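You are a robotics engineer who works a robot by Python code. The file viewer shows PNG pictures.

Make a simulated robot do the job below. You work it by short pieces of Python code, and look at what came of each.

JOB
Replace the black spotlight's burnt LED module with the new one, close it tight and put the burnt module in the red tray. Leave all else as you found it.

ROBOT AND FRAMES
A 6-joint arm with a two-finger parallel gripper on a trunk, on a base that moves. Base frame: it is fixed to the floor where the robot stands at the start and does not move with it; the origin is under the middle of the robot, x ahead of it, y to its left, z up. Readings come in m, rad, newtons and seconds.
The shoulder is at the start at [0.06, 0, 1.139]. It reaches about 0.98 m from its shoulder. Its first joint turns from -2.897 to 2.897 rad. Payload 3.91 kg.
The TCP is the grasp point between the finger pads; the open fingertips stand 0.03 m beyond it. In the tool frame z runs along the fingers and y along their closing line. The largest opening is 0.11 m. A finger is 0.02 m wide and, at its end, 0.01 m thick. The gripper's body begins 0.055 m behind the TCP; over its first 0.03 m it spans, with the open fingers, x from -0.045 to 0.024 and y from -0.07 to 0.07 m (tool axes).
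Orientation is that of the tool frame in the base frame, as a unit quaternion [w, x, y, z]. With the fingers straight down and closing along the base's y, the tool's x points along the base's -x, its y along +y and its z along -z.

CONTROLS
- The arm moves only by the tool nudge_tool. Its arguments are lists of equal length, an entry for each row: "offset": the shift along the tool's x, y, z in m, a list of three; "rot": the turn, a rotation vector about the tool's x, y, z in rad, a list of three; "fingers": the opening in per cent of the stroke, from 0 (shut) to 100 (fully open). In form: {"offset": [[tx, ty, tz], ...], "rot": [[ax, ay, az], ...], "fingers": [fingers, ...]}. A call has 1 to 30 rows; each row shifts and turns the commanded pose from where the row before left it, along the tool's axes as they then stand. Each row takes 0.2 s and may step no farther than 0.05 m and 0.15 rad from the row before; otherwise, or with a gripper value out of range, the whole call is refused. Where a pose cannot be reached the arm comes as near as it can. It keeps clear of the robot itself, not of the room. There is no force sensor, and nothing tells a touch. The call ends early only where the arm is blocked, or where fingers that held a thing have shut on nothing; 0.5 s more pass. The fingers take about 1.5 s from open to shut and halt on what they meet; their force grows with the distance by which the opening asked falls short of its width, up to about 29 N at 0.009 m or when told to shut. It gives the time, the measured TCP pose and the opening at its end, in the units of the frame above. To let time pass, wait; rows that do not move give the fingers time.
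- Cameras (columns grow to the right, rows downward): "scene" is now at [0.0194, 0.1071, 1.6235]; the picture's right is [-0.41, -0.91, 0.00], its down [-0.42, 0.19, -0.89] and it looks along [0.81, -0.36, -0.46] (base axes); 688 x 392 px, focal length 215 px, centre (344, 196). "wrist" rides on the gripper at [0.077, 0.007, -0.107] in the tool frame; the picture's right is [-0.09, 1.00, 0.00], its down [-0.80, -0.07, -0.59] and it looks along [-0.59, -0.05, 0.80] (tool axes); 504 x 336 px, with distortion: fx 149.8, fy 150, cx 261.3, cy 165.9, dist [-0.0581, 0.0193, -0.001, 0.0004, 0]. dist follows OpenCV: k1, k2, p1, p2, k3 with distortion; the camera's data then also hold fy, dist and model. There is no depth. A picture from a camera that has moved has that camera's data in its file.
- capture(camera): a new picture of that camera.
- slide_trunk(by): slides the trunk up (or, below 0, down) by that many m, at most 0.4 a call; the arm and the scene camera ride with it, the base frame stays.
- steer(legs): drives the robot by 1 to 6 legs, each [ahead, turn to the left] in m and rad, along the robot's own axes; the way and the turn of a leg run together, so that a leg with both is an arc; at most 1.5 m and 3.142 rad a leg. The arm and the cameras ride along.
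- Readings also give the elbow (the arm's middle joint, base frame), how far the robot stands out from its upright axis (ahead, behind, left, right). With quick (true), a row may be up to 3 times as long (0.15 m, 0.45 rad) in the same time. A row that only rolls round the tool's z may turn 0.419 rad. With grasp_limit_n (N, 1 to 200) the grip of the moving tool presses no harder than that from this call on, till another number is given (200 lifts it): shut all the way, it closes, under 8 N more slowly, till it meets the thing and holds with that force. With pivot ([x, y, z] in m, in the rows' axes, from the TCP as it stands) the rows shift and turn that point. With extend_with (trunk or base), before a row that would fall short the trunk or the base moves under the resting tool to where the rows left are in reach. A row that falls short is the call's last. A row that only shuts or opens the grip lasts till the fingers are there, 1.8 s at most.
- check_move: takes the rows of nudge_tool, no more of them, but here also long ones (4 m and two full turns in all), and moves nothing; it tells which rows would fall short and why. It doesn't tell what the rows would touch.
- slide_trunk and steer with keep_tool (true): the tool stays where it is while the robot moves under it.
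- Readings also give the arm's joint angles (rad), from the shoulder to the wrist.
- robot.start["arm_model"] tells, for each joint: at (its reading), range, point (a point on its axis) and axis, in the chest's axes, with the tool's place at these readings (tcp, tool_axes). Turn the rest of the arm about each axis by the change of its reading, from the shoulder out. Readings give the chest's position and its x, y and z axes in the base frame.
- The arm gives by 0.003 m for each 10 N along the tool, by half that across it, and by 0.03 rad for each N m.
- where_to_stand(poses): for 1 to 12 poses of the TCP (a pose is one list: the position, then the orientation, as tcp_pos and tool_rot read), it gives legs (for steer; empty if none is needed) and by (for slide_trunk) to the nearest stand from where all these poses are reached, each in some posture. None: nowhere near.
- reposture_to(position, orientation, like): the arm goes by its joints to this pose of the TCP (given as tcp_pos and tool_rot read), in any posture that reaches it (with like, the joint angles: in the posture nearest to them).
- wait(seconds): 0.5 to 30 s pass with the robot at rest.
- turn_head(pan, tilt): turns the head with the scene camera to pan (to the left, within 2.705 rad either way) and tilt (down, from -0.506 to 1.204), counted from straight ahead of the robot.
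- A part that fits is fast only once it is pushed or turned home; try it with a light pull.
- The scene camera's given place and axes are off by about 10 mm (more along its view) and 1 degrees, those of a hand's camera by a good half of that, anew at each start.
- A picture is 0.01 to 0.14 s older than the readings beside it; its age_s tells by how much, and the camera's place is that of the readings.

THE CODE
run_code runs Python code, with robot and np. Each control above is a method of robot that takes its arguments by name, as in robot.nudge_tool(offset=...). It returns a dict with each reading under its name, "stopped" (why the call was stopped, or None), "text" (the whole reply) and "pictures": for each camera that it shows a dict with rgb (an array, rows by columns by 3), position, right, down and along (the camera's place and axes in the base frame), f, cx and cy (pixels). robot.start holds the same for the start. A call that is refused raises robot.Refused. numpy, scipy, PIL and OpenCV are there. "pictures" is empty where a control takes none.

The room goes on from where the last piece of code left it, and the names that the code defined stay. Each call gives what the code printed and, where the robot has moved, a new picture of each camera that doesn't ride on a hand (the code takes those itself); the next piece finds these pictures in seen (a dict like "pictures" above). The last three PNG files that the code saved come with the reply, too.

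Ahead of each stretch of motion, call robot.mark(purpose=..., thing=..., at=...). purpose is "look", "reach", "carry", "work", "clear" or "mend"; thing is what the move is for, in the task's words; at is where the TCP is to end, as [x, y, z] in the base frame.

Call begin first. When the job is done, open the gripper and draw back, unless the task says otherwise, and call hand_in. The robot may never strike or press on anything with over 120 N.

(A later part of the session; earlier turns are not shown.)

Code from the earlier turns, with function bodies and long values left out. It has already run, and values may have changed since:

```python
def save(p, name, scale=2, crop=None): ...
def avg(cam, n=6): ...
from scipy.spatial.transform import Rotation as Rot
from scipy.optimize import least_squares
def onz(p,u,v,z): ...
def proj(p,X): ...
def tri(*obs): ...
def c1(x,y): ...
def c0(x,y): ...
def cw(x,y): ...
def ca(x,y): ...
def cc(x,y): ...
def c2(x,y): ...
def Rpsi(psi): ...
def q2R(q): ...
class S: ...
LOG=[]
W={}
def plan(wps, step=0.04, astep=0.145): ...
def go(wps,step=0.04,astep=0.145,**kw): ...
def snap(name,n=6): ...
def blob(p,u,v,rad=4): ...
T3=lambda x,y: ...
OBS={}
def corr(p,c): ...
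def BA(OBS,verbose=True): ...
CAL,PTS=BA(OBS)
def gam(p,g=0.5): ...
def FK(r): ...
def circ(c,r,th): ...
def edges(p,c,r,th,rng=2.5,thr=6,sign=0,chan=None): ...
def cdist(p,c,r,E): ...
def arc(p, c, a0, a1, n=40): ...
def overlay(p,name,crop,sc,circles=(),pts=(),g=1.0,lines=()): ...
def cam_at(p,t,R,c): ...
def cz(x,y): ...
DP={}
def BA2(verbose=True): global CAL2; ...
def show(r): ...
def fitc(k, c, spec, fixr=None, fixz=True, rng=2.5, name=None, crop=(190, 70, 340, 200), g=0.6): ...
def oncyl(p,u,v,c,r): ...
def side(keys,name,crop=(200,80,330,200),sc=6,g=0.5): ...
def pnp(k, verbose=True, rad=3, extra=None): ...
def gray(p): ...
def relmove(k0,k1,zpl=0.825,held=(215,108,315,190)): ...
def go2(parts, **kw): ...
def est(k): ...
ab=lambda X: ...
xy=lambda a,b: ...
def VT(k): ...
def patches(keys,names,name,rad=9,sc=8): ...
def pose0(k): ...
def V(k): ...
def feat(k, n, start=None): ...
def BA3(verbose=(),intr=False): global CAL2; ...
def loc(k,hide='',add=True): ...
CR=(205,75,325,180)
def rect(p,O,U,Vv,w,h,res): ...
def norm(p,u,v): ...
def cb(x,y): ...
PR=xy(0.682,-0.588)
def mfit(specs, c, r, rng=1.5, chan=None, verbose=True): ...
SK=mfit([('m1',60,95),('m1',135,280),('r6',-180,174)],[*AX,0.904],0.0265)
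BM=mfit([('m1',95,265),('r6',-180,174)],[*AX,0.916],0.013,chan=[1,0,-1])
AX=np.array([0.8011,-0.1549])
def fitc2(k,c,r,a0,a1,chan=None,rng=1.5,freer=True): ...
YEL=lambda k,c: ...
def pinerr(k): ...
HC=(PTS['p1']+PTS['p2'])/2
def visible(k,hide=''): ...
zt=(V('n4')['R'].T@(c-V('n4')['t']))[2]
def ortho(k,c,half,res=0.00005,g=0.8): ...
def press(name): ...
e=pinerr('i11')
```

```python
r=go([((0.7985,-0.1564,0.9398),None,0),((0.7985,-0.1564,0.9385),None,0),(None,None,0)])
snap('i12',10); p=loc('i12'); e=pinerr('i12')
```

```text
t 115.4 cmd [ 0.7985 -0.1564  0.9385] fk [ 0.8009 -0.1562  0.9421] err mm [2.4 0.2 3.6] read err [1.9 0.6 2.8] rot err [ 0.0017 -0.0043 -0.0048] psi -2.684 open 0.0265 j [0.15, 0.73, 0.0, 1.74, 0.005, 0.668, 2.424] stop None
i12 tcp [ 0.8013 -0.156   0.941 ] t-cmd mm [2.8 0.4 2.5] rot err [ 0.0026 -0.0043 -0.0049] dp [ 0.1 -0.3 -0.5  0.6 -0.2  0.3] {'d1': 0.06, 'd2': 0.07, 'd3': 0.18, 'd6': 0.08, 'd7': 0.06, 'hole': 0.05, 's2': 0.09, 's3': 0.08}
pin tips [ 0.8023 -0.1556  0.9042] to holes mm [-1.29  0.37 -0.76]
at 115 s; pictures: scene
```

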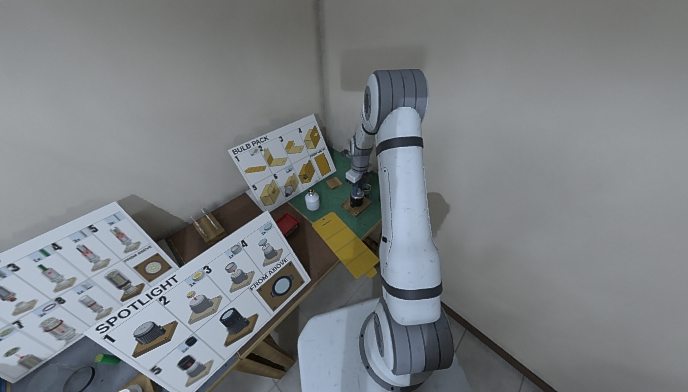

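```python
def IK(p,psi,r):
    q0=np.array(r['joint angles']); ii=[0,1,3,4,5,6]
    def res(a):
        q=q0.copy(); q[ii]=a; t,R=FK({'joint angles':q,'chest axes':[[0.9939,-0.1106,0],[0.1106,0.9939,0],[0,0,1]],'chest position':[0.2043,-0.0064,1.138]})
        return np.r_[t-p,0.2*Rot.from_matrix(R@Rpsi(psi).T).as_rotvec()]
    return least_squares(res,q0[ii]).x, q0[ii]
for p_,psi_,r_ in LOG[-34:]:
    a,q=IK(p_,psi_,r_); print(r_['time'],p_,'aim',np.round(a[:5],4),'err mrad',np.round((q-a)*1000,1),r_['chest position'],r_['chest axes'][2][:2],r_['trunk travel left (down, up)'][1])
```

```text
74.1 [ 0.942  -0.2574  0.8515] aim [ 0.235   1.2485  0.9067 -0.      0.9866] err mrad [ 2.  -7.5  4.3 -2.   4.4  3.8] [0.2039, -0.0064, 1.1401] [-0.0008, 0.0003] 0.046
75.8 [ 0.942  -0.2574  0.92  ] aim [ 0.235   1.1383  0.9394 -0.      1.064 ] err mrad [ 2.  -5.3 11.6 -2.  -6.   3.8] [0.2043, -0.0074, 1.1391] [0.0003, -0.0001] 0.046
77.8 [ 0.801  -0.1548  0.975 ] aim [0.1472 0.671  1.7315 0.     0.7393] err mrad [-0.2  1.  -5.5 -3.   4.7  7. ] [0.2042, -0.0075, 1.1391] [0.0003, -0.0001] 0.046
78.8 [ 0.8006 -0.1541  0.9405] aim [0.1461 0.7293 1.7393 0.     0.6731] err mrad [-1.1  1.7 -2.3 -3.   3.9  8. ] [0.204, -0.0074, 1.1391] [0.0, 0.0] 0.046
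80.0 [ 0.8006 -0.1541  0.9405] aim [0.1461 0.7293 1.7393 0.     0.6731] err mrad [-1.1  1.7 -4.3 -3.   5.9  8. ] [0.204, -0.0074, 1.1391] [0.0001, 0.0] 0.046
81.5 [ 0.8006 -0.1541  0.972 ] aim [0.1461 0.6749 1.7345 0.     0.7324] err mrad [-1.1  0.1 -3.5 -3.   4.6  8. ] [0.2039, -0.0074, 1.1391] [0.0, 0.0] 0.046
84.6 [ 0.8703 -0.2311  0.8555] aim [ 0.2343  1.0458  1.3478 -0.      0.7482] err mrad [-0.3 -3.8  1.2 -3.   3.8  7.1] [0.2038, -0.0073, 1.1392] [-0.0002, 0.0001] 0.046
86.5 [ 0.8703 -0.2311  0.925 ] aim [ 0.2343  0.9282  1.3696 -0.      0.8439] err mrad [ 1.7  0.8  0.4 -3.  -0.9  5.1] [0.2041, -0.0074, 1.1391] [0.0001, 0.0] 0.046
88.2 [ 0.8005 -0.1543  0.958 ] aim [0.1465 0.6987 1.7375 0.     0.7056] err mrad [-3.5  3.3 -2.5 -7.  -3.6 11.4] [0.2043, -0.0075, 1.1391] [0.0003, -0.0002] 0.046
89.2 [ 0.8002 -0.1551  0.9362] aim [0.1481 0.7368 1.7399 0.     0.6651] err mrad [-1.1  3.2 -2.9 -5.  -0.1 11.9] [0.2044, -0.0075, 1.1391] [0.0005, -0.0001] 0.046
89.9 [ 0.8002 -0.1551  0.9362] aim [0.1481 0.7368 1.7399 0.     0.6651] err mrad [-1.1  5.2 -2.9 -7.   1.9 11.9] [0.2041, -0.0075, 1.1391] [0.0001, -0.0001] 0.046
91.0 [ 0.8002 -0.1551  0.9425] aim [0.1481 0.7256 1.7396 0.     0.6766] err mrad [-1.1  0.4  0.4 -5.  -4.6  9.9] [0.204, -0.0073, 1.1393] [0.0, 0.0001] 0.046
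92.3 [ 0.7822 -0.1561  0.97  ] aim [0.1584 0.6471 1.7979 0.     0.6967] err mrad [-3.4  0.9  3.1 -5.  -5.7 11.3] [0.2041, -0.0074, 1.1391] [0.0001, 0.0] 0.046
93.4 [ 0.8325 -0.1761  0.965 ] aim [0.1684 0.756  1.5948 0.     0.791 ] err mrad [-4.4  0.   4.2 -5.  -2.  12.2] [0.2041, -0.0074, 1.1391] [0.0002, 0.0] 0.046
96.1 [ 0.9464 -0.1908  0.8555] aim [0.144  1.1927 1.0169 0.     0.9321] err mrad [-1.   1.3 -5.9 -5.   4.9  7.8] [0.2038, -0.0074, 1.1388] [-0.0003, 0.0001] 0.046
96.4 [ 0.9464 -0.1908  0.854 ] aim [0.144  1.1953 1.0159 0.     0.9306] err mrad [-1.  -3.3 -3.9 -3.   3.4  7.8] [0.2038, -0.0073, 1.1387] [-0.0002, 0.0002] 0.046
98.2 [ 0.9464 -0.1908  0.895 ] aim [0.144  1.1272 1.0377 0.     0.9769] err mrad [-1.  -0.2  0.3 -0.   4.1  5.8] [0.2046, -0.0068, 1.139] [0.0003, -0.0001] 0.046
99.5 [ 0.9665 -0.1045  0.892 ] aim [0.0186 1.1417 1.0156 0.     0.9844] err mrad [ -2.6   6.3 -15.6  -5.    8.6   7.4] [0.2045, -0.0068, 1.139] [0.0002, -0.0001] 0.046
100.5 [ 0.9659 -0.1046  0.867 ] aim [0.0189 1.1809 1.0071 0.     0.9537] err mrad [ 0.1  1.1 -5.1 -0.   4.3  5.7] [0.2044, -0.0068, 1.139] [0.0002, -0.0001] 0.046
101.0 [ 0.9665 -0.104   0.8665] aim [0.0179 1.1833 1.0034 0.     0.955 ] err mrad [ 1.1  1.7 -5.4 -0.   3.   4.7] [0.2046, -0.0067, 1.139] [0.0003, 0.0] 0.046
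102.1 [ 0.967  -0.1038  0.8665] aim [0.0175 1.1847 1.0003 0.     0.9567] err mrad [-0.5  2.3 -5.3 -0.   3.3  6.4] [0.2046, -0.0067, 1.139] [0.0003, 0.0] 0.046
104.4 [ 0.938 -0.126  0.912] aim [0.0552 1.0409 1.1703 0.     0.9305] err mrad [ 0.8 -0.9  2.7  2.  -3.5  5. ] [0.2047, -0.0066, 1.139] [0.0004, 0.0001] 0.046
107.3 [ 0.8003 -0.1552  0.95  ] aim [0.1482 0.7126 1.7385 0.     0.6907] err mrad [-1.2 -0.6  3.5 -0.  -2.7  5. ] [0.2044, -0.0068, 1.139] [0.0002, -0.0001] 0.046
108.1 [ 0.8005 -0.1554  0.9423] aim [0.1484 0.7266 1.7383 0.     0.6769] err mrad [-3.4  1.4  1.7 -3.   0.1 11.3] [0.2041, -0.0067, 1.1391] [-0.0001, 0.0] 0.046
108.6 [ 0.8008 -0.1561  0.9417] aim [0.1495 0.7285 1.7365 0.     0.6767] err mrad [-1.5 -0.5  1.5 -0.   0.3  8.4] [0.2044, -0.0067, 1.139] [0.0001, 0.0] 0.046
109.7 [ 0.8008 -0.1561  0.9365] aim [0.1495 0.7377 1.7368 0.     0.6673] err mrad [-1.5 -4.7  1.2 -0.   2.7  7.4] [0.2042, -0.0066, 1.139] [-0.0006, 0.0002] 0.046
110.3 [ 0.8005 -0.1555  0.9392] aim [0.1487 0.7322 1.7381 0.     0.6714] err mrad [-0.7 -1.2  1.9 -0.   0.6  7.5] [0.2046, -0.0071, 1.14] [0.0001, 0.0] 0.046
110.8 [ 0.8003 -0.1549  0.9396] aim [0.1477 0.7308 1.7396 0.     0.6713] err mrad [-0.7  0.2 -1.6 -5.   0.7 10.5] [0.2044, -0.0074, 1.1401] [0.0, -0.0003] 0.046
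111.3 [ 0.8001 -0.1542  0.9396] aim [0.1467 0.7301 1.7411 0.     0.6705] err mrad [ 0.3 -0.1  0.9 -5.  -3.5 11.5] [0.2046, -0.0074, 1.1401] [0.0002, -0.0003] 0.046
113.1 [ 0.8002 -0.1545  0.9388] aim [0.147  0.7319 1.7404 0.     0.6695] err mrad [-2.  -1.9  1.6 -9.  -1.5 19.8] [0.2046, -0.0074, 1.1401] [0.0002, -0.0003] 0.046
113.6 [ 0.7997 -0.1553  0.941 ] aim [0.1486 0.7275 1.7413 0.     0.673 ] err mrad [-1.6 -1.5  3.7 -0.  -8.   8.5] [0.2046, -0.0073, 1.1401] [0.0002, -0.0002] 0.046
114.1 [ 0.7992 -0.1557  0.941 ] aim [0.1497 0.7269 1.7427 0.     0.6722] err mrad [-1.7 -0.9  1.3  5.  -4.2  2.5] [0.2047, -0.007, 1.1401] [0.0003, 0.0001] 0.046
114.6 [ 0.799  -0.1565  0.9408] aim [0.151  0.7272 1.7427 0.     0.6718] err mrad [-1.  -1.2  1.3  9.  -3.8  0.8] [0.2047, -0.0069, 1.1402] [0.0002, 0.0002] 0.046
115.4 [ 0.7985 -0.1564  0.9385] aim [0.1511 0.7304 1.7447 0.     0.6667] err mrad [-1.1 -0.4 -4.7  5.   1.3  1.9] [0.2045, -0.0068, 1.1402] [0.0001, 0.0003] 0.046
at 115 s; pictures: none, as the robot has not moved
```

```python
u=e[:2]/np.linalg.norm(e[:2]); b=S.p[:2].copy()
r=go([((*b,0.9370),None,0),(None,None,0),((*(b+0.0012*u),0.9368),None,0,0.0003)])
snap('i13',10); p=loc('i13'); e=pinerr('i13'); print(r['chest position'],r['chest axes'][2])
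```

```text
t 116.9 cmd [ 0.7973 -0.1561  0.9368] fk [ 0.8006 -0.1564  0.9425] err mm [ 3.2 -0.4  5.7] read err [2.8 0.6 4.1] rot err [-0.0012 -0.0106 -0.0053] psi -2.684 open 0.0265 j [0.15, 0.726, 0.0, 1.747, 0.003, 0.658, 2.426] stop None
i13 tcp [ 0.8007 -0.1557  0.9406] t-cmd mm [3.3 0.4 3.8] rot err [-0.0007 -0.0103 -0.0049] dp [ 0.2  0.1 -0.7  0.2 -0.2  0.2] {'d1': 0.05, 'd2': 0.05, 'd3': 0.18, 'd6': 0.08, 'd7': 0.03, 'hole': 0.04, 's2': 0.07, 's3': 0.15, 's4': 0.3}
pin tips [ 0.8019 -0.1554  0.9038] to holes mm [-0.9   0.18 -0.32]
[0.2047, -0.0069, 1.1402] [0.0003, 0.0002, 1.0]
at 117 s; pictures: scene
```

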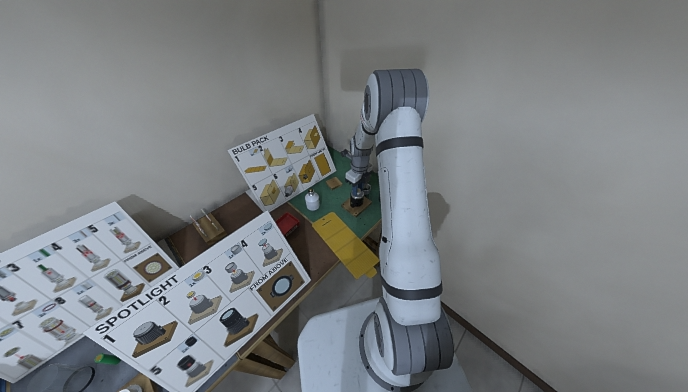

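```python
u=e[:2]/np.linalg.norm(e[:2]); b=S.p[:2].copy()
r=go([((*(b+0.0002*u),0.937),-2.644,0),((*(b+0.0004*u),0.937),-2.724,0),(None,-2.680,0)],astep=0.023)
snap('i14',10); p=loc('i14'); e=pinerr('i14'); print(r['chest position'],r['chest axes'][2]); YEL(VT('i14'),[0,0,-zt])
```

```text
t 118.8 cmd [ 0.797 -0.156  0.937] fk [ 0.7995 -0.1556  0.941 ] err mm [2.6 0.4 4. ] read err [ 3.6 -0.1  3.3] rot err [ 0.0012 -0.0112 -0.0055] psi -2.680 open 0.0265 j [0.15, 0.726, 0.0, 1.752, 0.007, 0.653, 2.419] stop None
i14 tcp [ 0.8005 -0.1555  0.9402] t-cmd mm [3.6 0.5 3.2] rot err [ 0.0009 -0.0122 -0.0084] dp [-0.1  0.1  0.3  0.4  0.1 -3.2] {'d1': 0.03, 'd2': 0.08, 'd3': 0.2, 'd6': 0.16, 'd7': 0.14, 'hole': 0.03, 's3': 0.21}
pin tips [ 0.8018 -0.1551  0.9035] to holes mm [-0.82 -0.04 -0.  ]
[0.2048, -0.0069, 1.1401] [0.0003, 0.0002, 1.0]
fit [-0.0001  0.0002 -0.0209] r 0.0088 in tool mm [ 0.12  0.22 20.9 ] rms 0.12 71
at 119 s; pictures: scene
```

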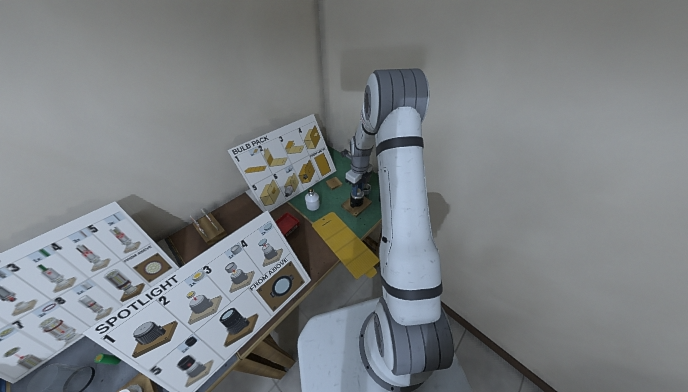

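```python
r=go([((0.8003,-0.1557,0.937),-2.684,0,0.0017),((0.8003,-0.1557,0.9325),None,0,0.0012)])
snap('i15',10); p=loc('i15'); e=pinerr('i15'); print(r['chest position'],r['chest axes'][2]); YEL(VT('i15'),[0,0,-zt])
side(['i14','i15'],'a.png',crop=(220,100,305,175),sc=10,g=0.7)
```

```text
t 120.2 cmd [ 0.8003 -0.1557  0.9325] fk [ 0.8001 -0.1554  0.9387] err mm [-0.2  0.3  6.2] read err [0.6 0.7 6. ] rot err [-0.0005 -0.0025 -0.0019] psi -2.684 open 0.0265 j [0.147, 0.735, 0.0, 1.74, 0.0, 0.665, 2.428] stop None
i15 tcp [ 0.8009 -0.1552  0.9384] t-cmd mm [0.6 0.5 5.9] rot err [-0.001  -0.0029 -0.0021] dp [-0.2 -0.5 -0.1  0.1 -0.  -0.3] {'d1': 0.03, 'd2': 0.08, 'd3': 0.21, 'd6': 0.06, 'd7': 0.05, 'hole': 0.1, 's2': 0.02, 's3': 0.21}
pin tips [ 0.8018 -0.155   0.9016] to holes mm [-0.81 -0.22  1.81]
[0.2036, -0.0071, 1.139] [-0.0008, 0.0001, 1.0]
fit [-0.0001  0.0002 -0.0209] r 0.0088 in tool mm [ 0.12  0.2  20.9 ] rms 0.12 71
at 120 s; pictures: scene, a.png
```

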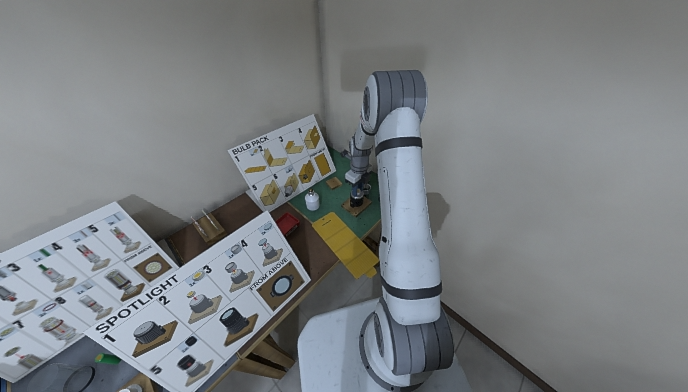

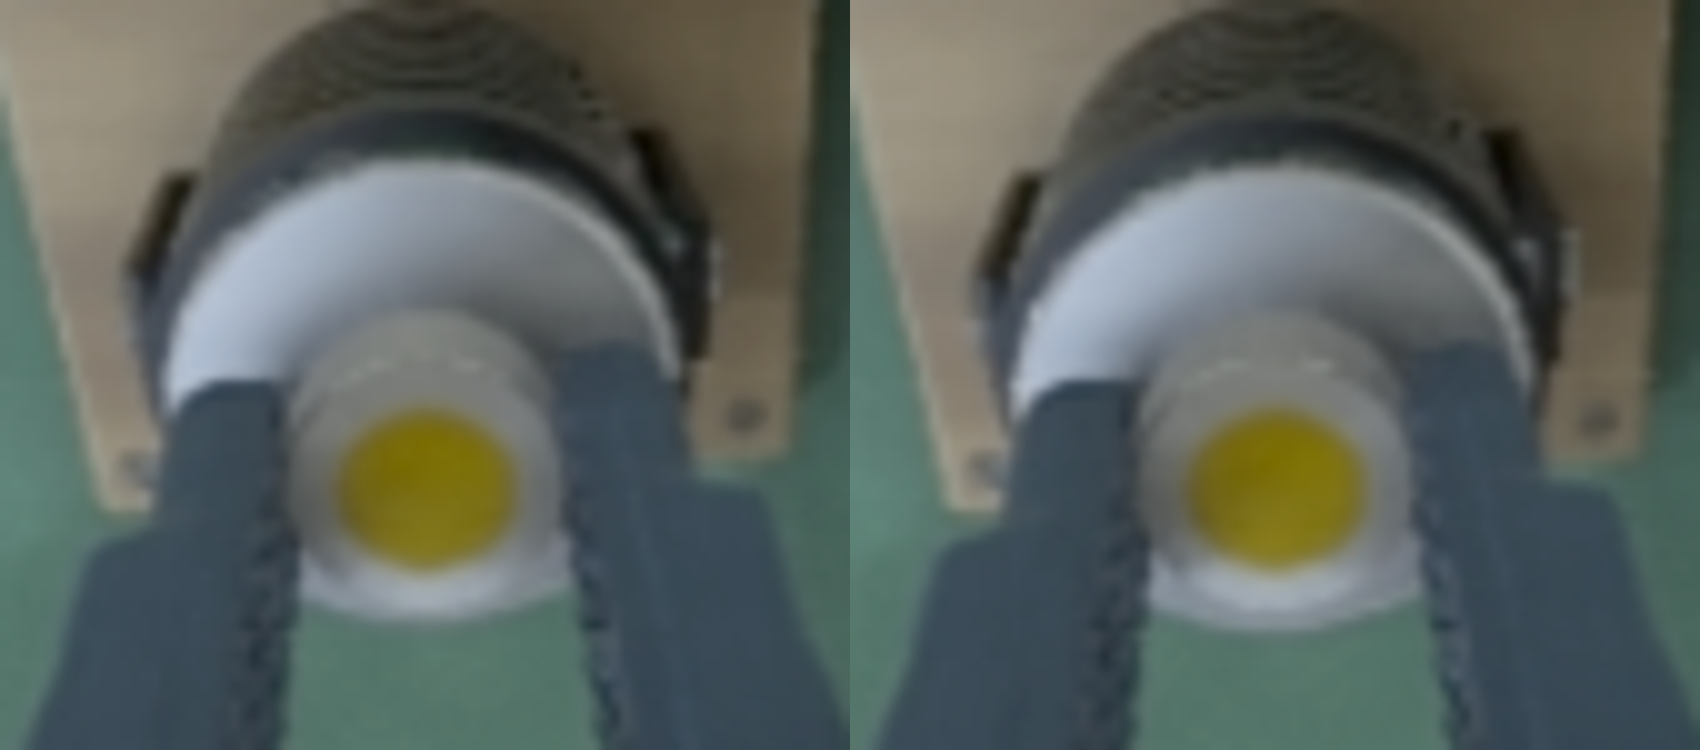

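```python
r=go([((0.8003,-0.1557,0.9262),None,0,0.0013),(None,None,0)])
snap('i16',10); p=loc('i16'); e=pinerr('i16'); print(r['chest position'],r['chest axes'][2]); YEL(VT('i16'),[0,0,-zt])
side(['m3','i16'],'a.png',crop=(220,100,305,175),sc=10,g=0.7)
```

```text
t 121.5 cmd [ 0.8003 -0.1557  0.9262] fk [ 0.8011 -0.1558  0.9364] err mm [ 0.8 -0.1 10.2] read err [ 0.1  0.  10.2] rot err [ 0.0008 -0.0097 -0.0019] psi -2.684 open 0.0265 j [0.148, 0.74, 0.0, 1.74, 0.005, 0.654, 2.423] stop None
i16 tcp [ 0.8007 -0.1554  0.9358] t-cmd mm [0.4 0.3 9.6] rot err [ 0.0013 -0.0077 -0.0017] dp [-0.3 -0.  -0.5  0.4 -0.  -0.4] {'d1': 0.04, 'd2': 0.09, 'd3': 0.17, 'd6': 0.12, 'd7': 0.05, 'hole': 0.08, 's2': 0.08, 's3': 0.25}
pin tips [ 0.8018 -0.155   0.899 ] to holes mm [-0.8  -0.17  4.43]
[0.2032, -0.0072, 1.1391] [-0.0014, 0.0002, 1.0]
fit [-0.0001  0.0002 -0.0209] r 0.0088 in tool mm [ 0.07  0.19 20.9 ] rms 0.12 71
at 122 s; pictures: scene, a.png
```

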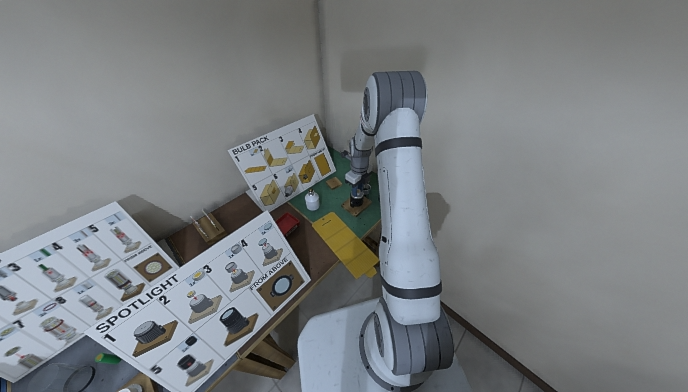

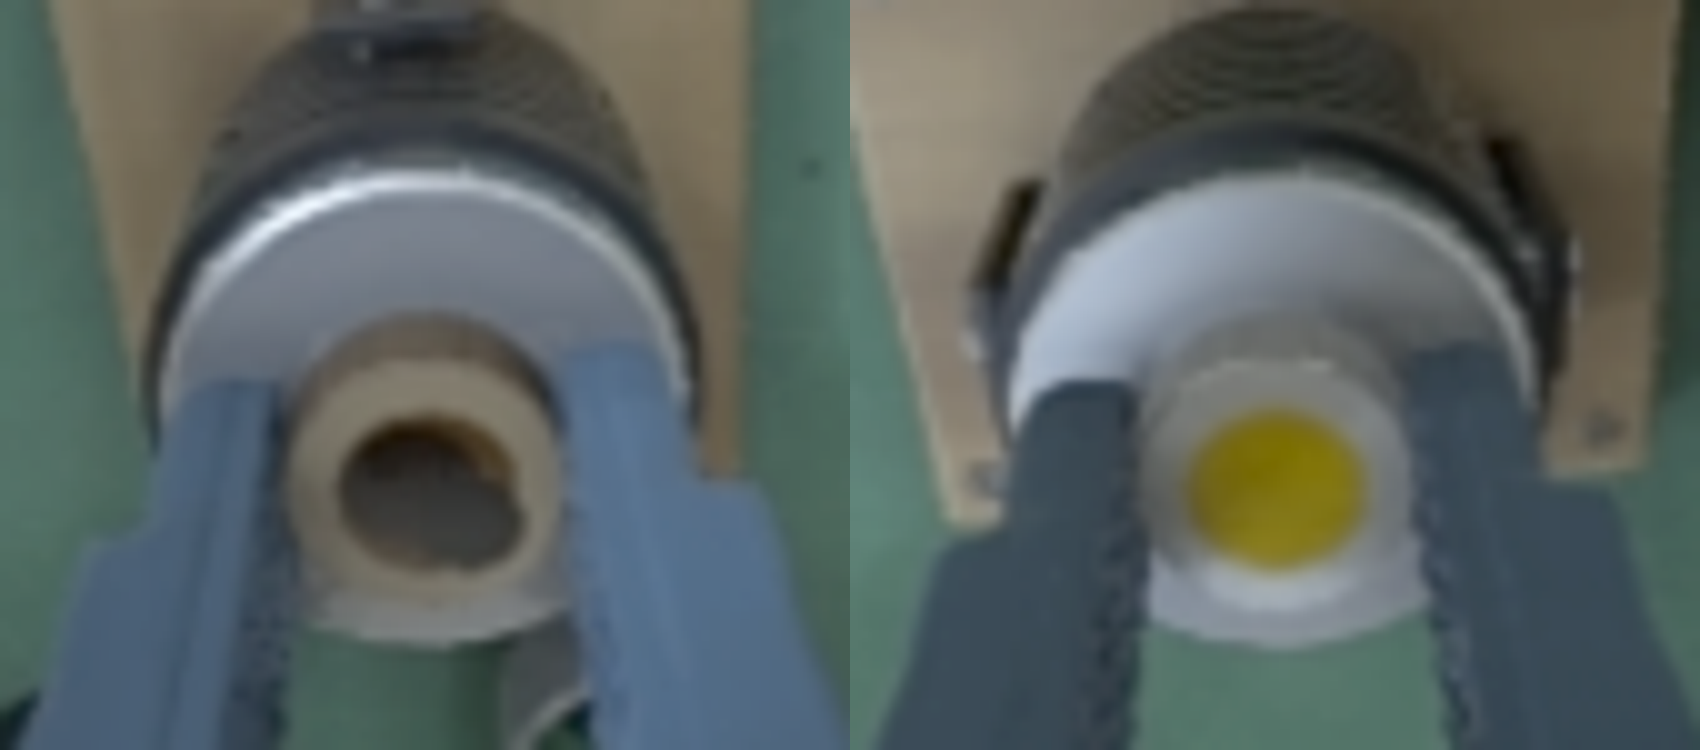

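```python
r=go([((0.8008,-0.1556,0.9228),None,0,0.0012),(None,None,0)])
snap('i17',10); p=loc('i17'); e=pinerr('i17'); print(r['chest position'],r['chest axes'][2]); YEL(VT('i17'),[0,0,-zt]); relmove('i16','i17',held=(235,95,295,190))
side(['i16','i17'],'a.png',crop=(220,100,305,175),sc=10,g=0.7)
```

```text
t 122.4 cmd [ 0.8008 -0.1556  0.9228] fk [ 0.7995 -0.1544  0.9356] err mm [-1.3  1.2 12.8] read err [-0.5 -0.2 13.4] rot err [ 0.002  -0.0098 -0.0015] psi -2.684 open 0.0265 j [0.148, 0.742, 0.0, 1.74, 0.007, 0.653, 2.421] stop None
i17 tcp [ 0.8006 -0.1554  0.9356] t-cmd mm [-0.2  0.2 12.8] rot err [ 0.0016 -0.0099 -0.0019] dp [ 0.  -0.2 -0.1  0.2  0.  -0.9] {'d1': 0.08, 'd2': 0.11, 'd3': 0.15, 'd6': 0.13, 'd7': 0.08, 'hole': 0.07, 's2': 0.06, 's3': 0.17}
pin tips [ 0.8018 -0.155   0.8988] to holes mm [-0.8  -0.16  4.66]
[0.2016, -0.0061, 1.139] [-0.0022, 0.0004, 1.0]
fit [-0.      0.0002 -0.0209] r 0.0088 in tool mm [ 0.01  0.19 20.9 ] rms 0.11 71
moved mm [-0.08 -0.05 -0.17] rot [ 0.0003 -0.002   0.0001] n 76 med res px 0.08
at 122 s; pictures: scene, a.png
```

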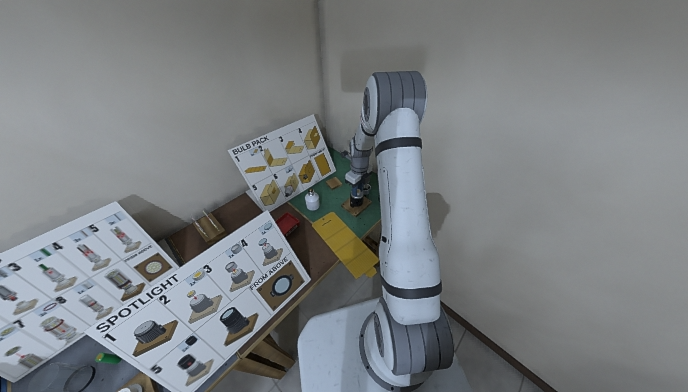

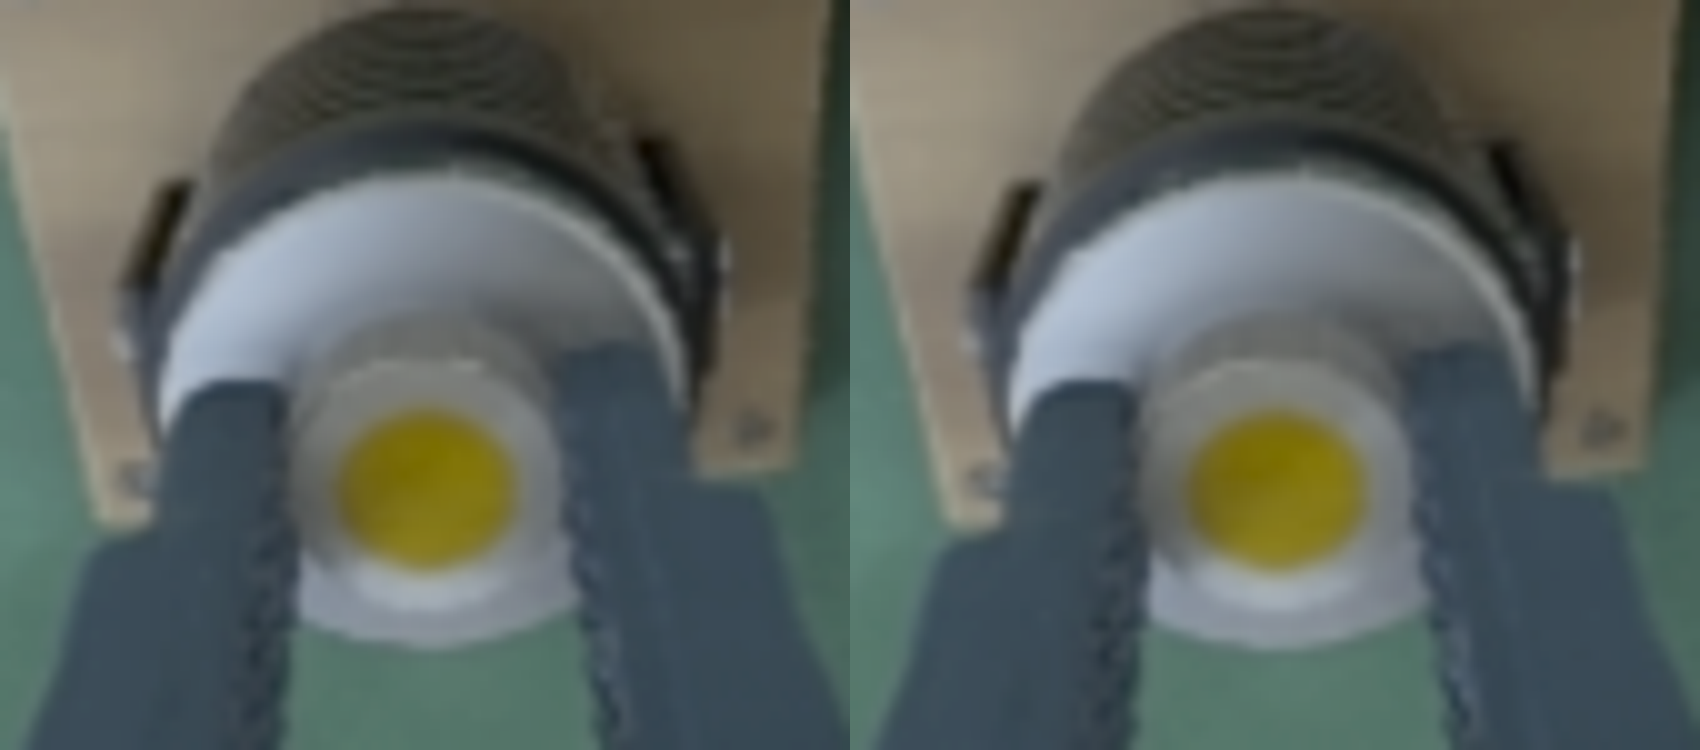

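```python
r=go([((0.8005,-0.1557,0.9355),None,0,0.004),((0.8005,-0.1557,0.9378),None,0,0.0012),(None,None,0)])
snap('i18',10); p=loc('i18'); e=pinerr('i18'); print(r['chest position'],r['chest axes'][2]); YEL(VT('i18'),[0,0,-zt]); relmove('i17','i18',held=(235,95,295,190))
side(['i17','i18'],'a.png',crop=(220,100,305,175),sc=10,g=0.7)
```

```text
t 123.9 cmd [ 0.8005 -0.1557  0.9378] fk [ 0.8012 -0.1548  0.9365] err mm [ 0.7  0.9 -1.3] read err [ 0.1  0.1 -1.3] rot err [-0.0018 -0.0024 -0.0013] psi -2.684 open 0.0265 j [0.147, 0.735, 0.0, 1.745, -0.002, 0.658, 2.429] stop None
i18 tcp [ 0.8008 -0.1552  0.9357] t-cmd mm [ 0.3  0.5 -2.1] rot err [-0.0017 -0.0015 -0.0019] dp [-0.1 -0.1 -0.2  0.  -0.1  0. ] {'d1': 0.06, 'd2': 0.12, 'd3': 0.17, 'd6': 0.08, 'd7': 0.04, 'hole': 0.02, 's2': 0.08, 's3': 0.16, 's4': 0.1}
pin tips [ 0.8017 -0.155   0.8989] to holes mm [-0.68 -0.23  4.52]
[0.206, -0.0066, 1.1392] [0.0009, -0.0004, 1.0]
fit [-0.      0.0002 -0.0209] r 0.0088 in tool mm [ 0.02  0.21 20.9 ] rms 0.12 71
moved mm [0.39 0.11 0.12] rot [-0.0028  0.0093  0.0002] n 77 med res px 0.11
at 124 s; pictures: scene, a.png
```

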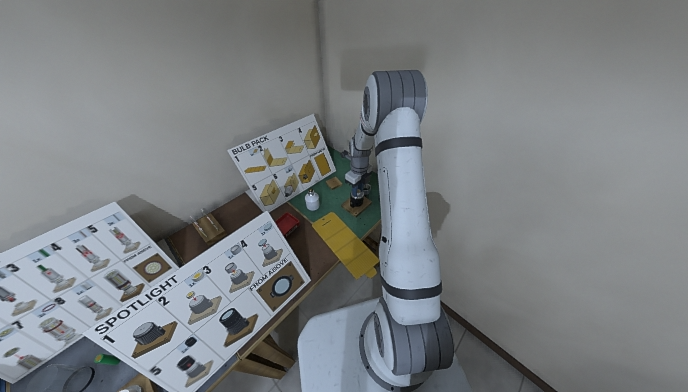

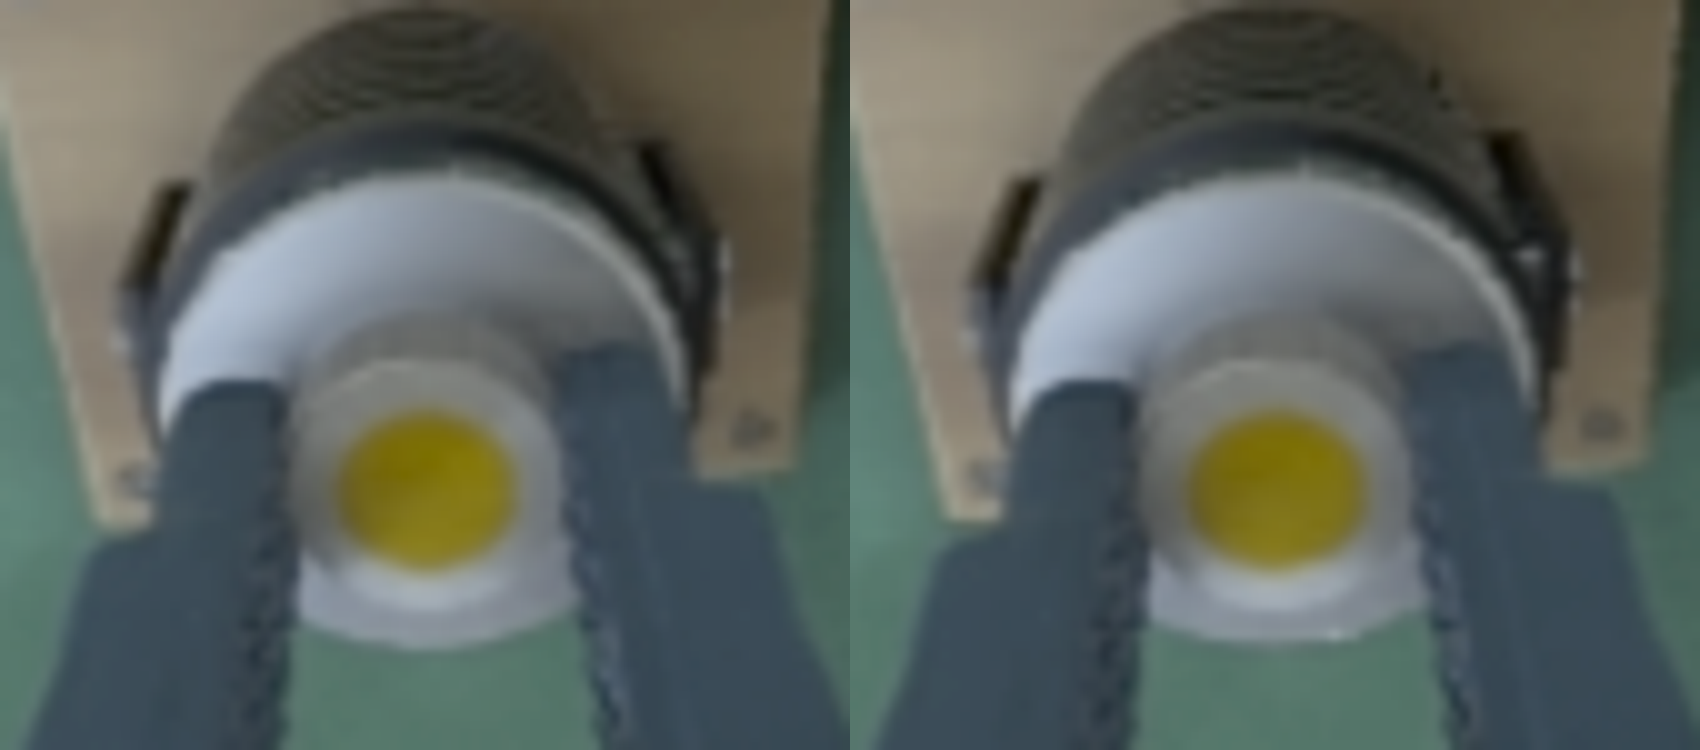

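```python
robot.mark(purpose='clear', thing="new LED module", at=[0.8005,-0.1557,0.96])
r=go([((0.8005,-0.1557,0.9355),None,0),(None,None,40),((0.8005,-0.1557,0.96),None,40,0.013)])
robot.mark(purpose='reach', thing="spotlight's reflector", at=[0.870,-0.2316,0.858])
r=go([((0.845,-0.204,0.96),-1.6,56,0.02),((PR[0],PR[1],0.945),-1.12,56,0.02),((PR[0],PR[1],0.925),None,56,0.02)])
snap('q1'); p=loc('q1')
RC,_,_=fitc('q1',[0.8698,-0.2316,0.8467],[(0.0245,90,270),(0.0216,-130,130)],rng=1.5)
print('new',end=' '); mfit([('q1',-180,174),('i18',-180,174)],[*AX,0.914],0.0087,chan=[0,0,1],rng=3)
side(['r6','q1'],'a.png',crop=(150,0,270,85),sc=7,g=0.8)
overlay(p,'b.png',(150,0,270,85),12,[(SK[0],SK[1]),(BM[0],BM[1])])
```

```text
t 125.5 cmd [ 0.8005 -0.1557  0.96  ] fk [ 0.7994 -0.1525  0.9609] err mm [-1.1  3.2  0.9] read err [0.1 1.8 0.3] rot err [-0.0017 -0.0012 -0.0014] psi -2.684 open 0.0437 j [0.145, 0.693, 0.0, 1.742, -0.002, 0.705, 2.431] stop None
t 128.6 cmd [ 0.8703 -0.2311  0.925 ] fk [ 0.8699 -0.2298  0.9263] err mm [-0.5  1.2  1.3] read err [-0.  -0.8 -0.3] rot err [ 0.0003  0.001  -0.0049] psi -1.120 open 0.0616 j [0.234, 0.929, 0.0, 1.368, 0.0, 0.846, 0.78] stop None
q1 tcp [ 0.8698 -0.2312  0.9251] t-cmd mm [-0.5 -0.2  0.1] rot err [ 0.0004  0.002  -0.0059] dp [-0.7 -0.4 -0.2 -0.1  0.1 -0. ] {'s3': 0.2, 's4': 0.13}
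fit [ 0.87   -0.2319  0.8467] r [0.0247 0.0218] in tool mm [-0.78 -0.01 78.38] rms 0.18 [35, 52]
new mfit [ 0.8018 -0.1552  0.9163] r 0.0088 [('q1', 37, 0.08), ('i18', 59, 0.18)]
at 129 s; pictures: scene, a.png, b.png
```

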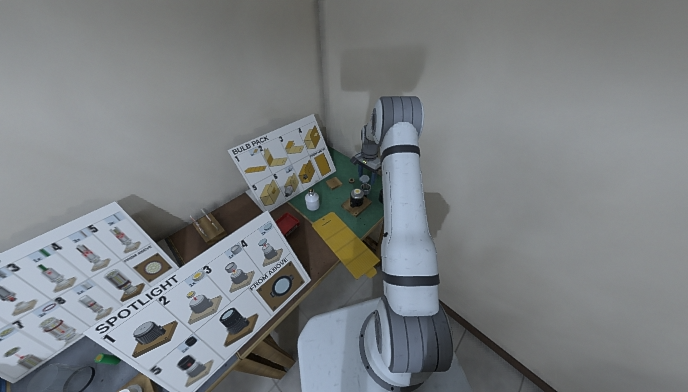

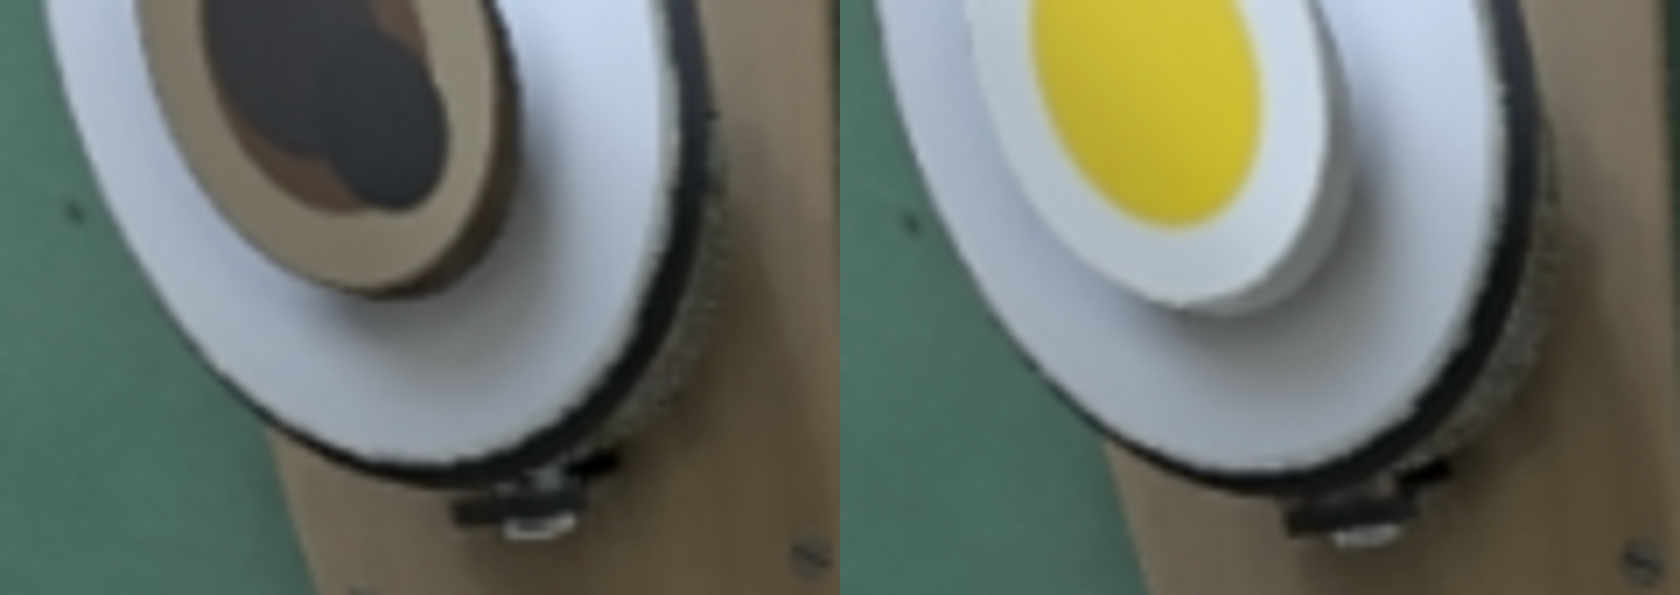

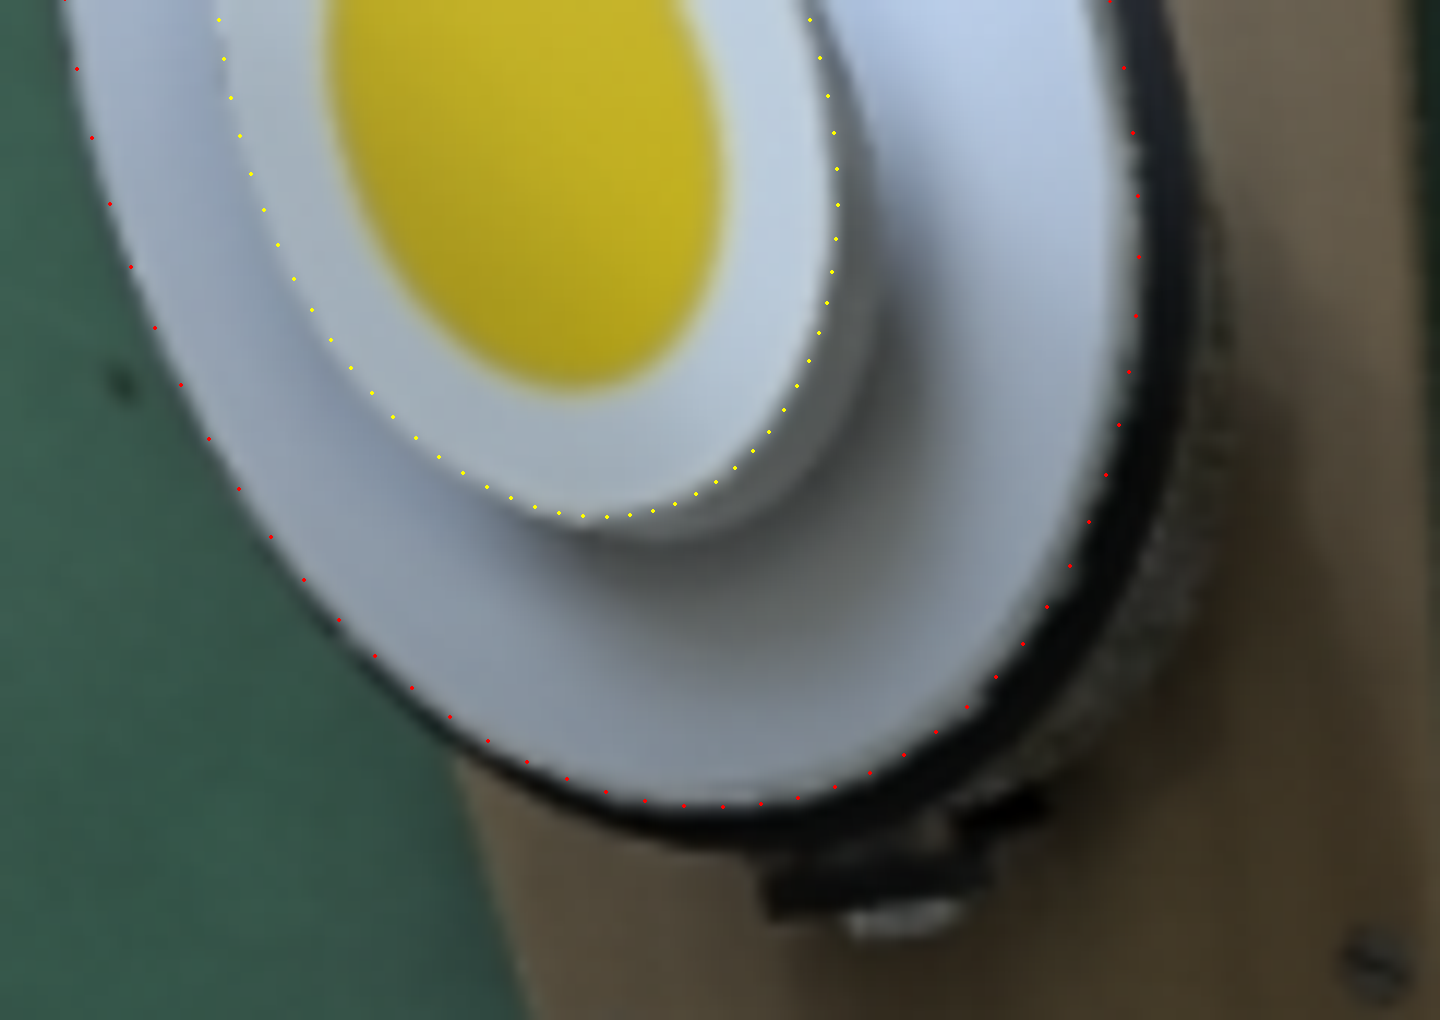

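```python
def absfit(specs,c,r,chan=None,rng=2,fixr=False):
    c=np.array(c,float)
    for it in range(4):
        Es=[(V(k),edges(V(k),c,r,0.452+np.radians(np.arange(a0,a1,4.)),rng=rng if it<2 else 1.0,chan=chan,thr=3)) for k,a0,a1 in specs]
        s_=least_squares(lambda a:np.concatenate([cdist(p,a[:3],r if fixr else a[3],E) for p,E in Es if len(E)]),np.r_[c,r],loss='soft_l1',f_scale=.15,x_scale=.001); c=s_.x[:3]; r=r if fixr else s_.x[3]
    print(c,'ab mm',np.round(ab(c-HC)*1000,2),'r %.5f'%r,[(s[0],len(E),round(float(np.sqrt(np.mean(cdist(p,c,r,E)**2))),2) if len(E) else None) for s,(p,E) in zip(specs,Es)]); return c,r,Es
for k in ('q1','r6'):
    PTS.setdefault('d10',onz(V('m6'),*blob(W['m6'],195+97/16-.5,50+665/16-.5,3),0.8203)); OBS.setdefault('d10',{})
    OBS['d10'][k]=blob(W[k],*proj(V(k),PTS['d10'])[0],3); OBS['d8'][k]=feat(k,'d8')
for k in ('m6','m1','m2','m3','m5','l1','r1'): OBS['d10'][k]=feat(k,'d10'); OBS['d8'][k]=feat(k,'d8')
m=BA3(('q1','r6','i18','m3','m2')); HC=(PTS['p1']+PTS['p2'])/2; print(HC)
print('old inner disc'); absfit([('r6',10,270),('m2',10,270),('m3',10,270)],[*AX,0.914],0.0087)
print('new inner disc'); absfit([('q1',10,270),('i18',-80,180)],[*AX,0.915],0.0087,chan=[0,0,1],rng=3); absfit([('q1',0,360),('i18',0,360)],[*AX,0.915],0.0087,chan=[0,0,1],rng=3)
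print('sink'); absfit([('r6',170,330),('m3',245,295),('m3',10,50),('m3',130,170)],SK[0],SK[1]); absfit([('q1',170,330),('i18',155,205),('i18',-80,-40),('i18',40,80)],SK[0],SK[1])
print('on block'); absfit([(k,0,360) for k in ('r6','m7','n1','n2','n3','g3')],[0.9678,-0.1042,0.8458],0.0087,chan=[0,0,1])
for k,ch,a0,a1 in (('r6',None,170,270),('q1',[0,0,1],170,270),('m3',None,10,270),('i18',[0,0,1],-80,180),('q1',[0,0,1],0,360)):
    print(k,end=' '); absfit([(k,a0,a1)],[*AX,0.9145],0.0088,chan=ch,rng=2.5,fixr=True)
```

```text
c [-0.0041 -0.001   0.0016 -0.0004 -0.0024  0.0089] sd [0.0002 0.0001 0.0003 0.0007 0.0008 0.001 ] m [0.0094 0.8203 0.8382] [0.0002 0.0004 0.0004]
circ {'rim': array([ 0.801 , -0.1551,  0.9432,  0.0294,  0.0207])} {'rim': array([0.0002, 0.0002, 0.0006, 0.0002, 0.0001])}
fing [ 0.47 -0.04  0.72  0.19 -1.14  0.52 -0.93  0.36  0.31  0.03  0.26  0.13 -0.67  0.5  -0.25  0.51]
i18 [-0.1 -0.1 -0.2 -0.1  0.   0.2] t [ 0.8007 -0.1552  0.9357] t-cmd [ 0.2  0.5 -2.1] res {'d1': 0.03, 'd2': 0.08, 'd3': 0.1, 'd6': 0.02, 'd7': 0.04, 'hole': 0.04, 's2': 0.09, 's4': 0.1, 's3': 0.1}
m2 [-0.1  0.5  0.1  0.1  0.1  0.8] t [ 0.8016 -0.1554  0.9353] t-cmd [ 1.4 -0.3 -0.9] res {'d1': 0.07, 'd2': 0.08, 'd3': 0.05, 'd4': 0.06, 'd5': 0.05, 'd8': 0.13, 's1': 0.08, 's2': 0.18, 'd10': 0.15}
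m3 [ 0.3  0.5  0.5  0.1 -0.   0.6] t [ 0.8015 -0.1555  0.9352] t-cmd [ 1.3 -0.4 -1. ] res {'d1': 0.05, 'd2': 0.09, 'd3': 0.06, 'd4': 0.06, 'd5': 0.09, 'd8': 0.21, 's1': 0.06, 's2': 0.17, 'd10': 0.11}
q1 [-1.  -0.3  2.   0.1  1.1 -1.3] t [ 0.8695 -0.2312  0.9272] t-cmd [-0.8 -0.1  2.2] res {'d8': 0.33, 's4': 1.02, 's3': 0.11, 'd10': 0.41}
r6 [-0.   0.3  0.2  0.2 -0.   0.1] t [ 0.8693 -0.2322  0.9252] t-cmd [-1.  -1.1  0.2] res {'d8': 0.08, 's4': 0.15, 's3': 0.23, 'd10': 0.04}
[ 0.801  -0.1552  0.9035]
old inner disc
[ 0.8015 -0.1552  0.9151] ab mm [ 0.43 -0.24] r 0.00886 [('r6', 29, 0.16), ('m2', 65, 0.12), ('m3', 65, 0.17)]
new inner disc
[ 0.8009 -0.1553  0.9151] ab mm [-0.18 -0.09] r 0.00881 [('q1', 26, 0.52), ('i18', 65, 0.14)]
[ 0.8006 -0.1552  0.9148] ab mm [-0.46  0.14] r 0.00876 [('q1', 55, 0.38), ('i18', 90, 0.27)]
sink
[ 0.8014 -0.1551  0.9015] ab mm [ 0.31 -0.06] r 0.02727 [('r6', 40, 0.25), ('m3', 13, 0.24), ('m3', 10, 0.31), ('m3', 10, 0.24)]
[ 0.8001 -0.1554  0.9007] ab mm [-0.97  0.23] r 0.02739 [('q1', 39, 0.25), ('i18', 13, 0.31), ('i18', 10, 0.51), ('i18', 10, 0.21)]
on block
[ 0.9678 -0.1041  0.8459] ab mm [172.35 -26.92] r 0.00875 [('r6', 90, 0.19), ('m7', 90, 0.12), ('n1', 90, 0.14), ('n2', 90, 0.13), ('n3', 90, 0.09), ('g3', 90, 0.24)]
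r6 [ 0.8017 -0.1553  0.9157] ab mm [ 0.5  -0.37] r 0.00880 [('r6', 25, 0.08)]
q1 [ 0.8016 -0.1551  0.9183] ab mm [ 0.5  -0.16] r 0.00880 [('q1', 25, 0.06)]
m3 [ 0.8017 -0.1551  0.9151] ab mm [ 0.58 -0.19] r 0.00880 [('m3', 65, 0.1)]
i18 [ 0.801  -0.1554  0.915 ] ab mm [-0.16 -0.17] r 0.00880 [('i18', 65, 0.12)]
q1 [ 0.8014 -0.1551  0.918 ] ab mm [ 0.38 -0.11] r 0.00880 [('q1', 57, 0.06)]
at 129 s; pictures: none, as the robot has not moved
```

```python
for n in ('d8','d10','s4','s3'): OBS[n].pop('q1',None)
DP.pop('q1'); p=loc('q1')
for k in ('r6','q1'):
    print(k); cs,_,_=absfit([(k,170,330)],SK[0],0.02727,fixr=True); cm,_,_=absfit([(k,170,270)],[*AX,0.915],0.0088,chan=None if k=='r6' else [0,0,1],rng=2.5,fixr=True); print('module - sink mm',np.round((cm-cs)*1000,2))
patches(['q1','r6'],['s3','s4','d8','d10','d7'],'a.png')
```

```text
q1 tcp [ 0.8698 -0.2313  0.925 ] t-cmd mm [-0.5 -0.2  0. ] rot err [ 0.0004  0.0019 -0.006 ] dp [-0.7 -0.4 -0.2 -0.1  0.1 -0.1] {'s3': 0.24, 's4': 0.16}
r6
[ 0.8011 -0.1553  0.9005] ab mm [-0.02 -0.1 ] r 0.02727 [('r6', 40, 0.26)]
[ 0.8018 -0.1553  0.9161] ab mm [ 0.63 -0.43] r 0.00880 [('r6', 25, 0.07)]
module - sink mm [ 0.73 -0.02 15.57]
q1
[ 0.8006 -0.1554  0.8995] ab mm [-0.54 -0.01] r 0.02727 [('q1', 39, 0.21)]
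[ 0.8017 -0.1552  0.9158] ab mm [ 0.54 -0.35] r 0.00880 [('q1', 25, 0.06)]
module - sink mm [ 1.12  0.16 16.29]
at 129 s; pictures: a.png
```

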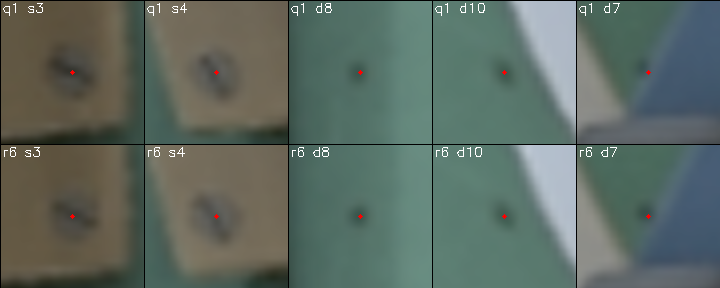

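```python
r=go([((PR[0]+0.0002,PR[1]-0.0004,0.88),None,56,0.023),((PR[0]+0.0002,PR[1]-0.0004,0.8578),None,56,0.011)])
snap('q2'); p=loc('q2')
REF2=[(0.0245,115,245),(0.0215,-130,130)]
c,_,_=fitc('q2',RC,REF2,rng=1.5)
off=p['R'].T@(c-p['t'])
if abs(off[0])<0.002 and abs(off[1])<0.003:
    r=go([(None,None,0)],grasp_limit_n=200)
    snap('q3'); p=loc('q3'); fitc('q3',c,REF2,rng=2)
    side(['r3','q3'],'a.png',crop=CR,sc=7,g=0.8)
```

```text
t 130.1 cmd [ 0.8705 -0.2315  0.8578] fk [ 0.8699 -0.2298  0.8581] err mm [-0.7  1.7  0.3] read err [ 0.7 -0.6 -0.2] rot err [ 0.0014  0.0042 -0.0069] psi -1.120 open 0.0616 j [0.234, 1.044, 0.0, 1.346, 0.0, 0.756, 0.782] stop None
q2 tcp [ 0.8705 -0.2312  0.8568] t-cmd mm [-0.   0.3 -1. ] rot err [ 0.0006  0.0028 -0.0076] dp [-0.3 -0.1 -0.7 -0.  -0.1 -0.2] {'s3': 0.18, 's4': 0.21}
fit [ 0.87   -0.2319  0.8467] r [0.0249 0.0215] in tool mm [-0.44 -0.76 10.12] rms 0.40 [26, 52]
t 131.1 cmd [ 0.8705 -0.2315  0.8578] fk [ 0.8699 -0.2295  0.8578] err mm [-0.6  2.   0. ] read err [ 0.4 -0.5 -0.3] rot err [ 0.0024  0.0028 -0.0084] psi -1.120 open 0.0469 j [0.234, 1.044, 0.0, 1.347, 0.002, 0.754, 0.782] stop None
q3 tcp [ 0.8701 -0.2312  0.8567] t-cmd mm [-0.4  0.3 -1.1] rot err [ 0.0011  0.0019 -0.0082] dp [-0.5 -0.3 -0.6 -0.  -0.1 -0.2] {'s3': 0.25, 's4': 0.27}
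fit [ 0.8703 -0.2309  0.8467] r [0.0247 0.0214] in tool mm [ 0.12  0.28 10.  ] rms 0.34 [25, 48]
at 131 s; pictures: scene, a.png
```

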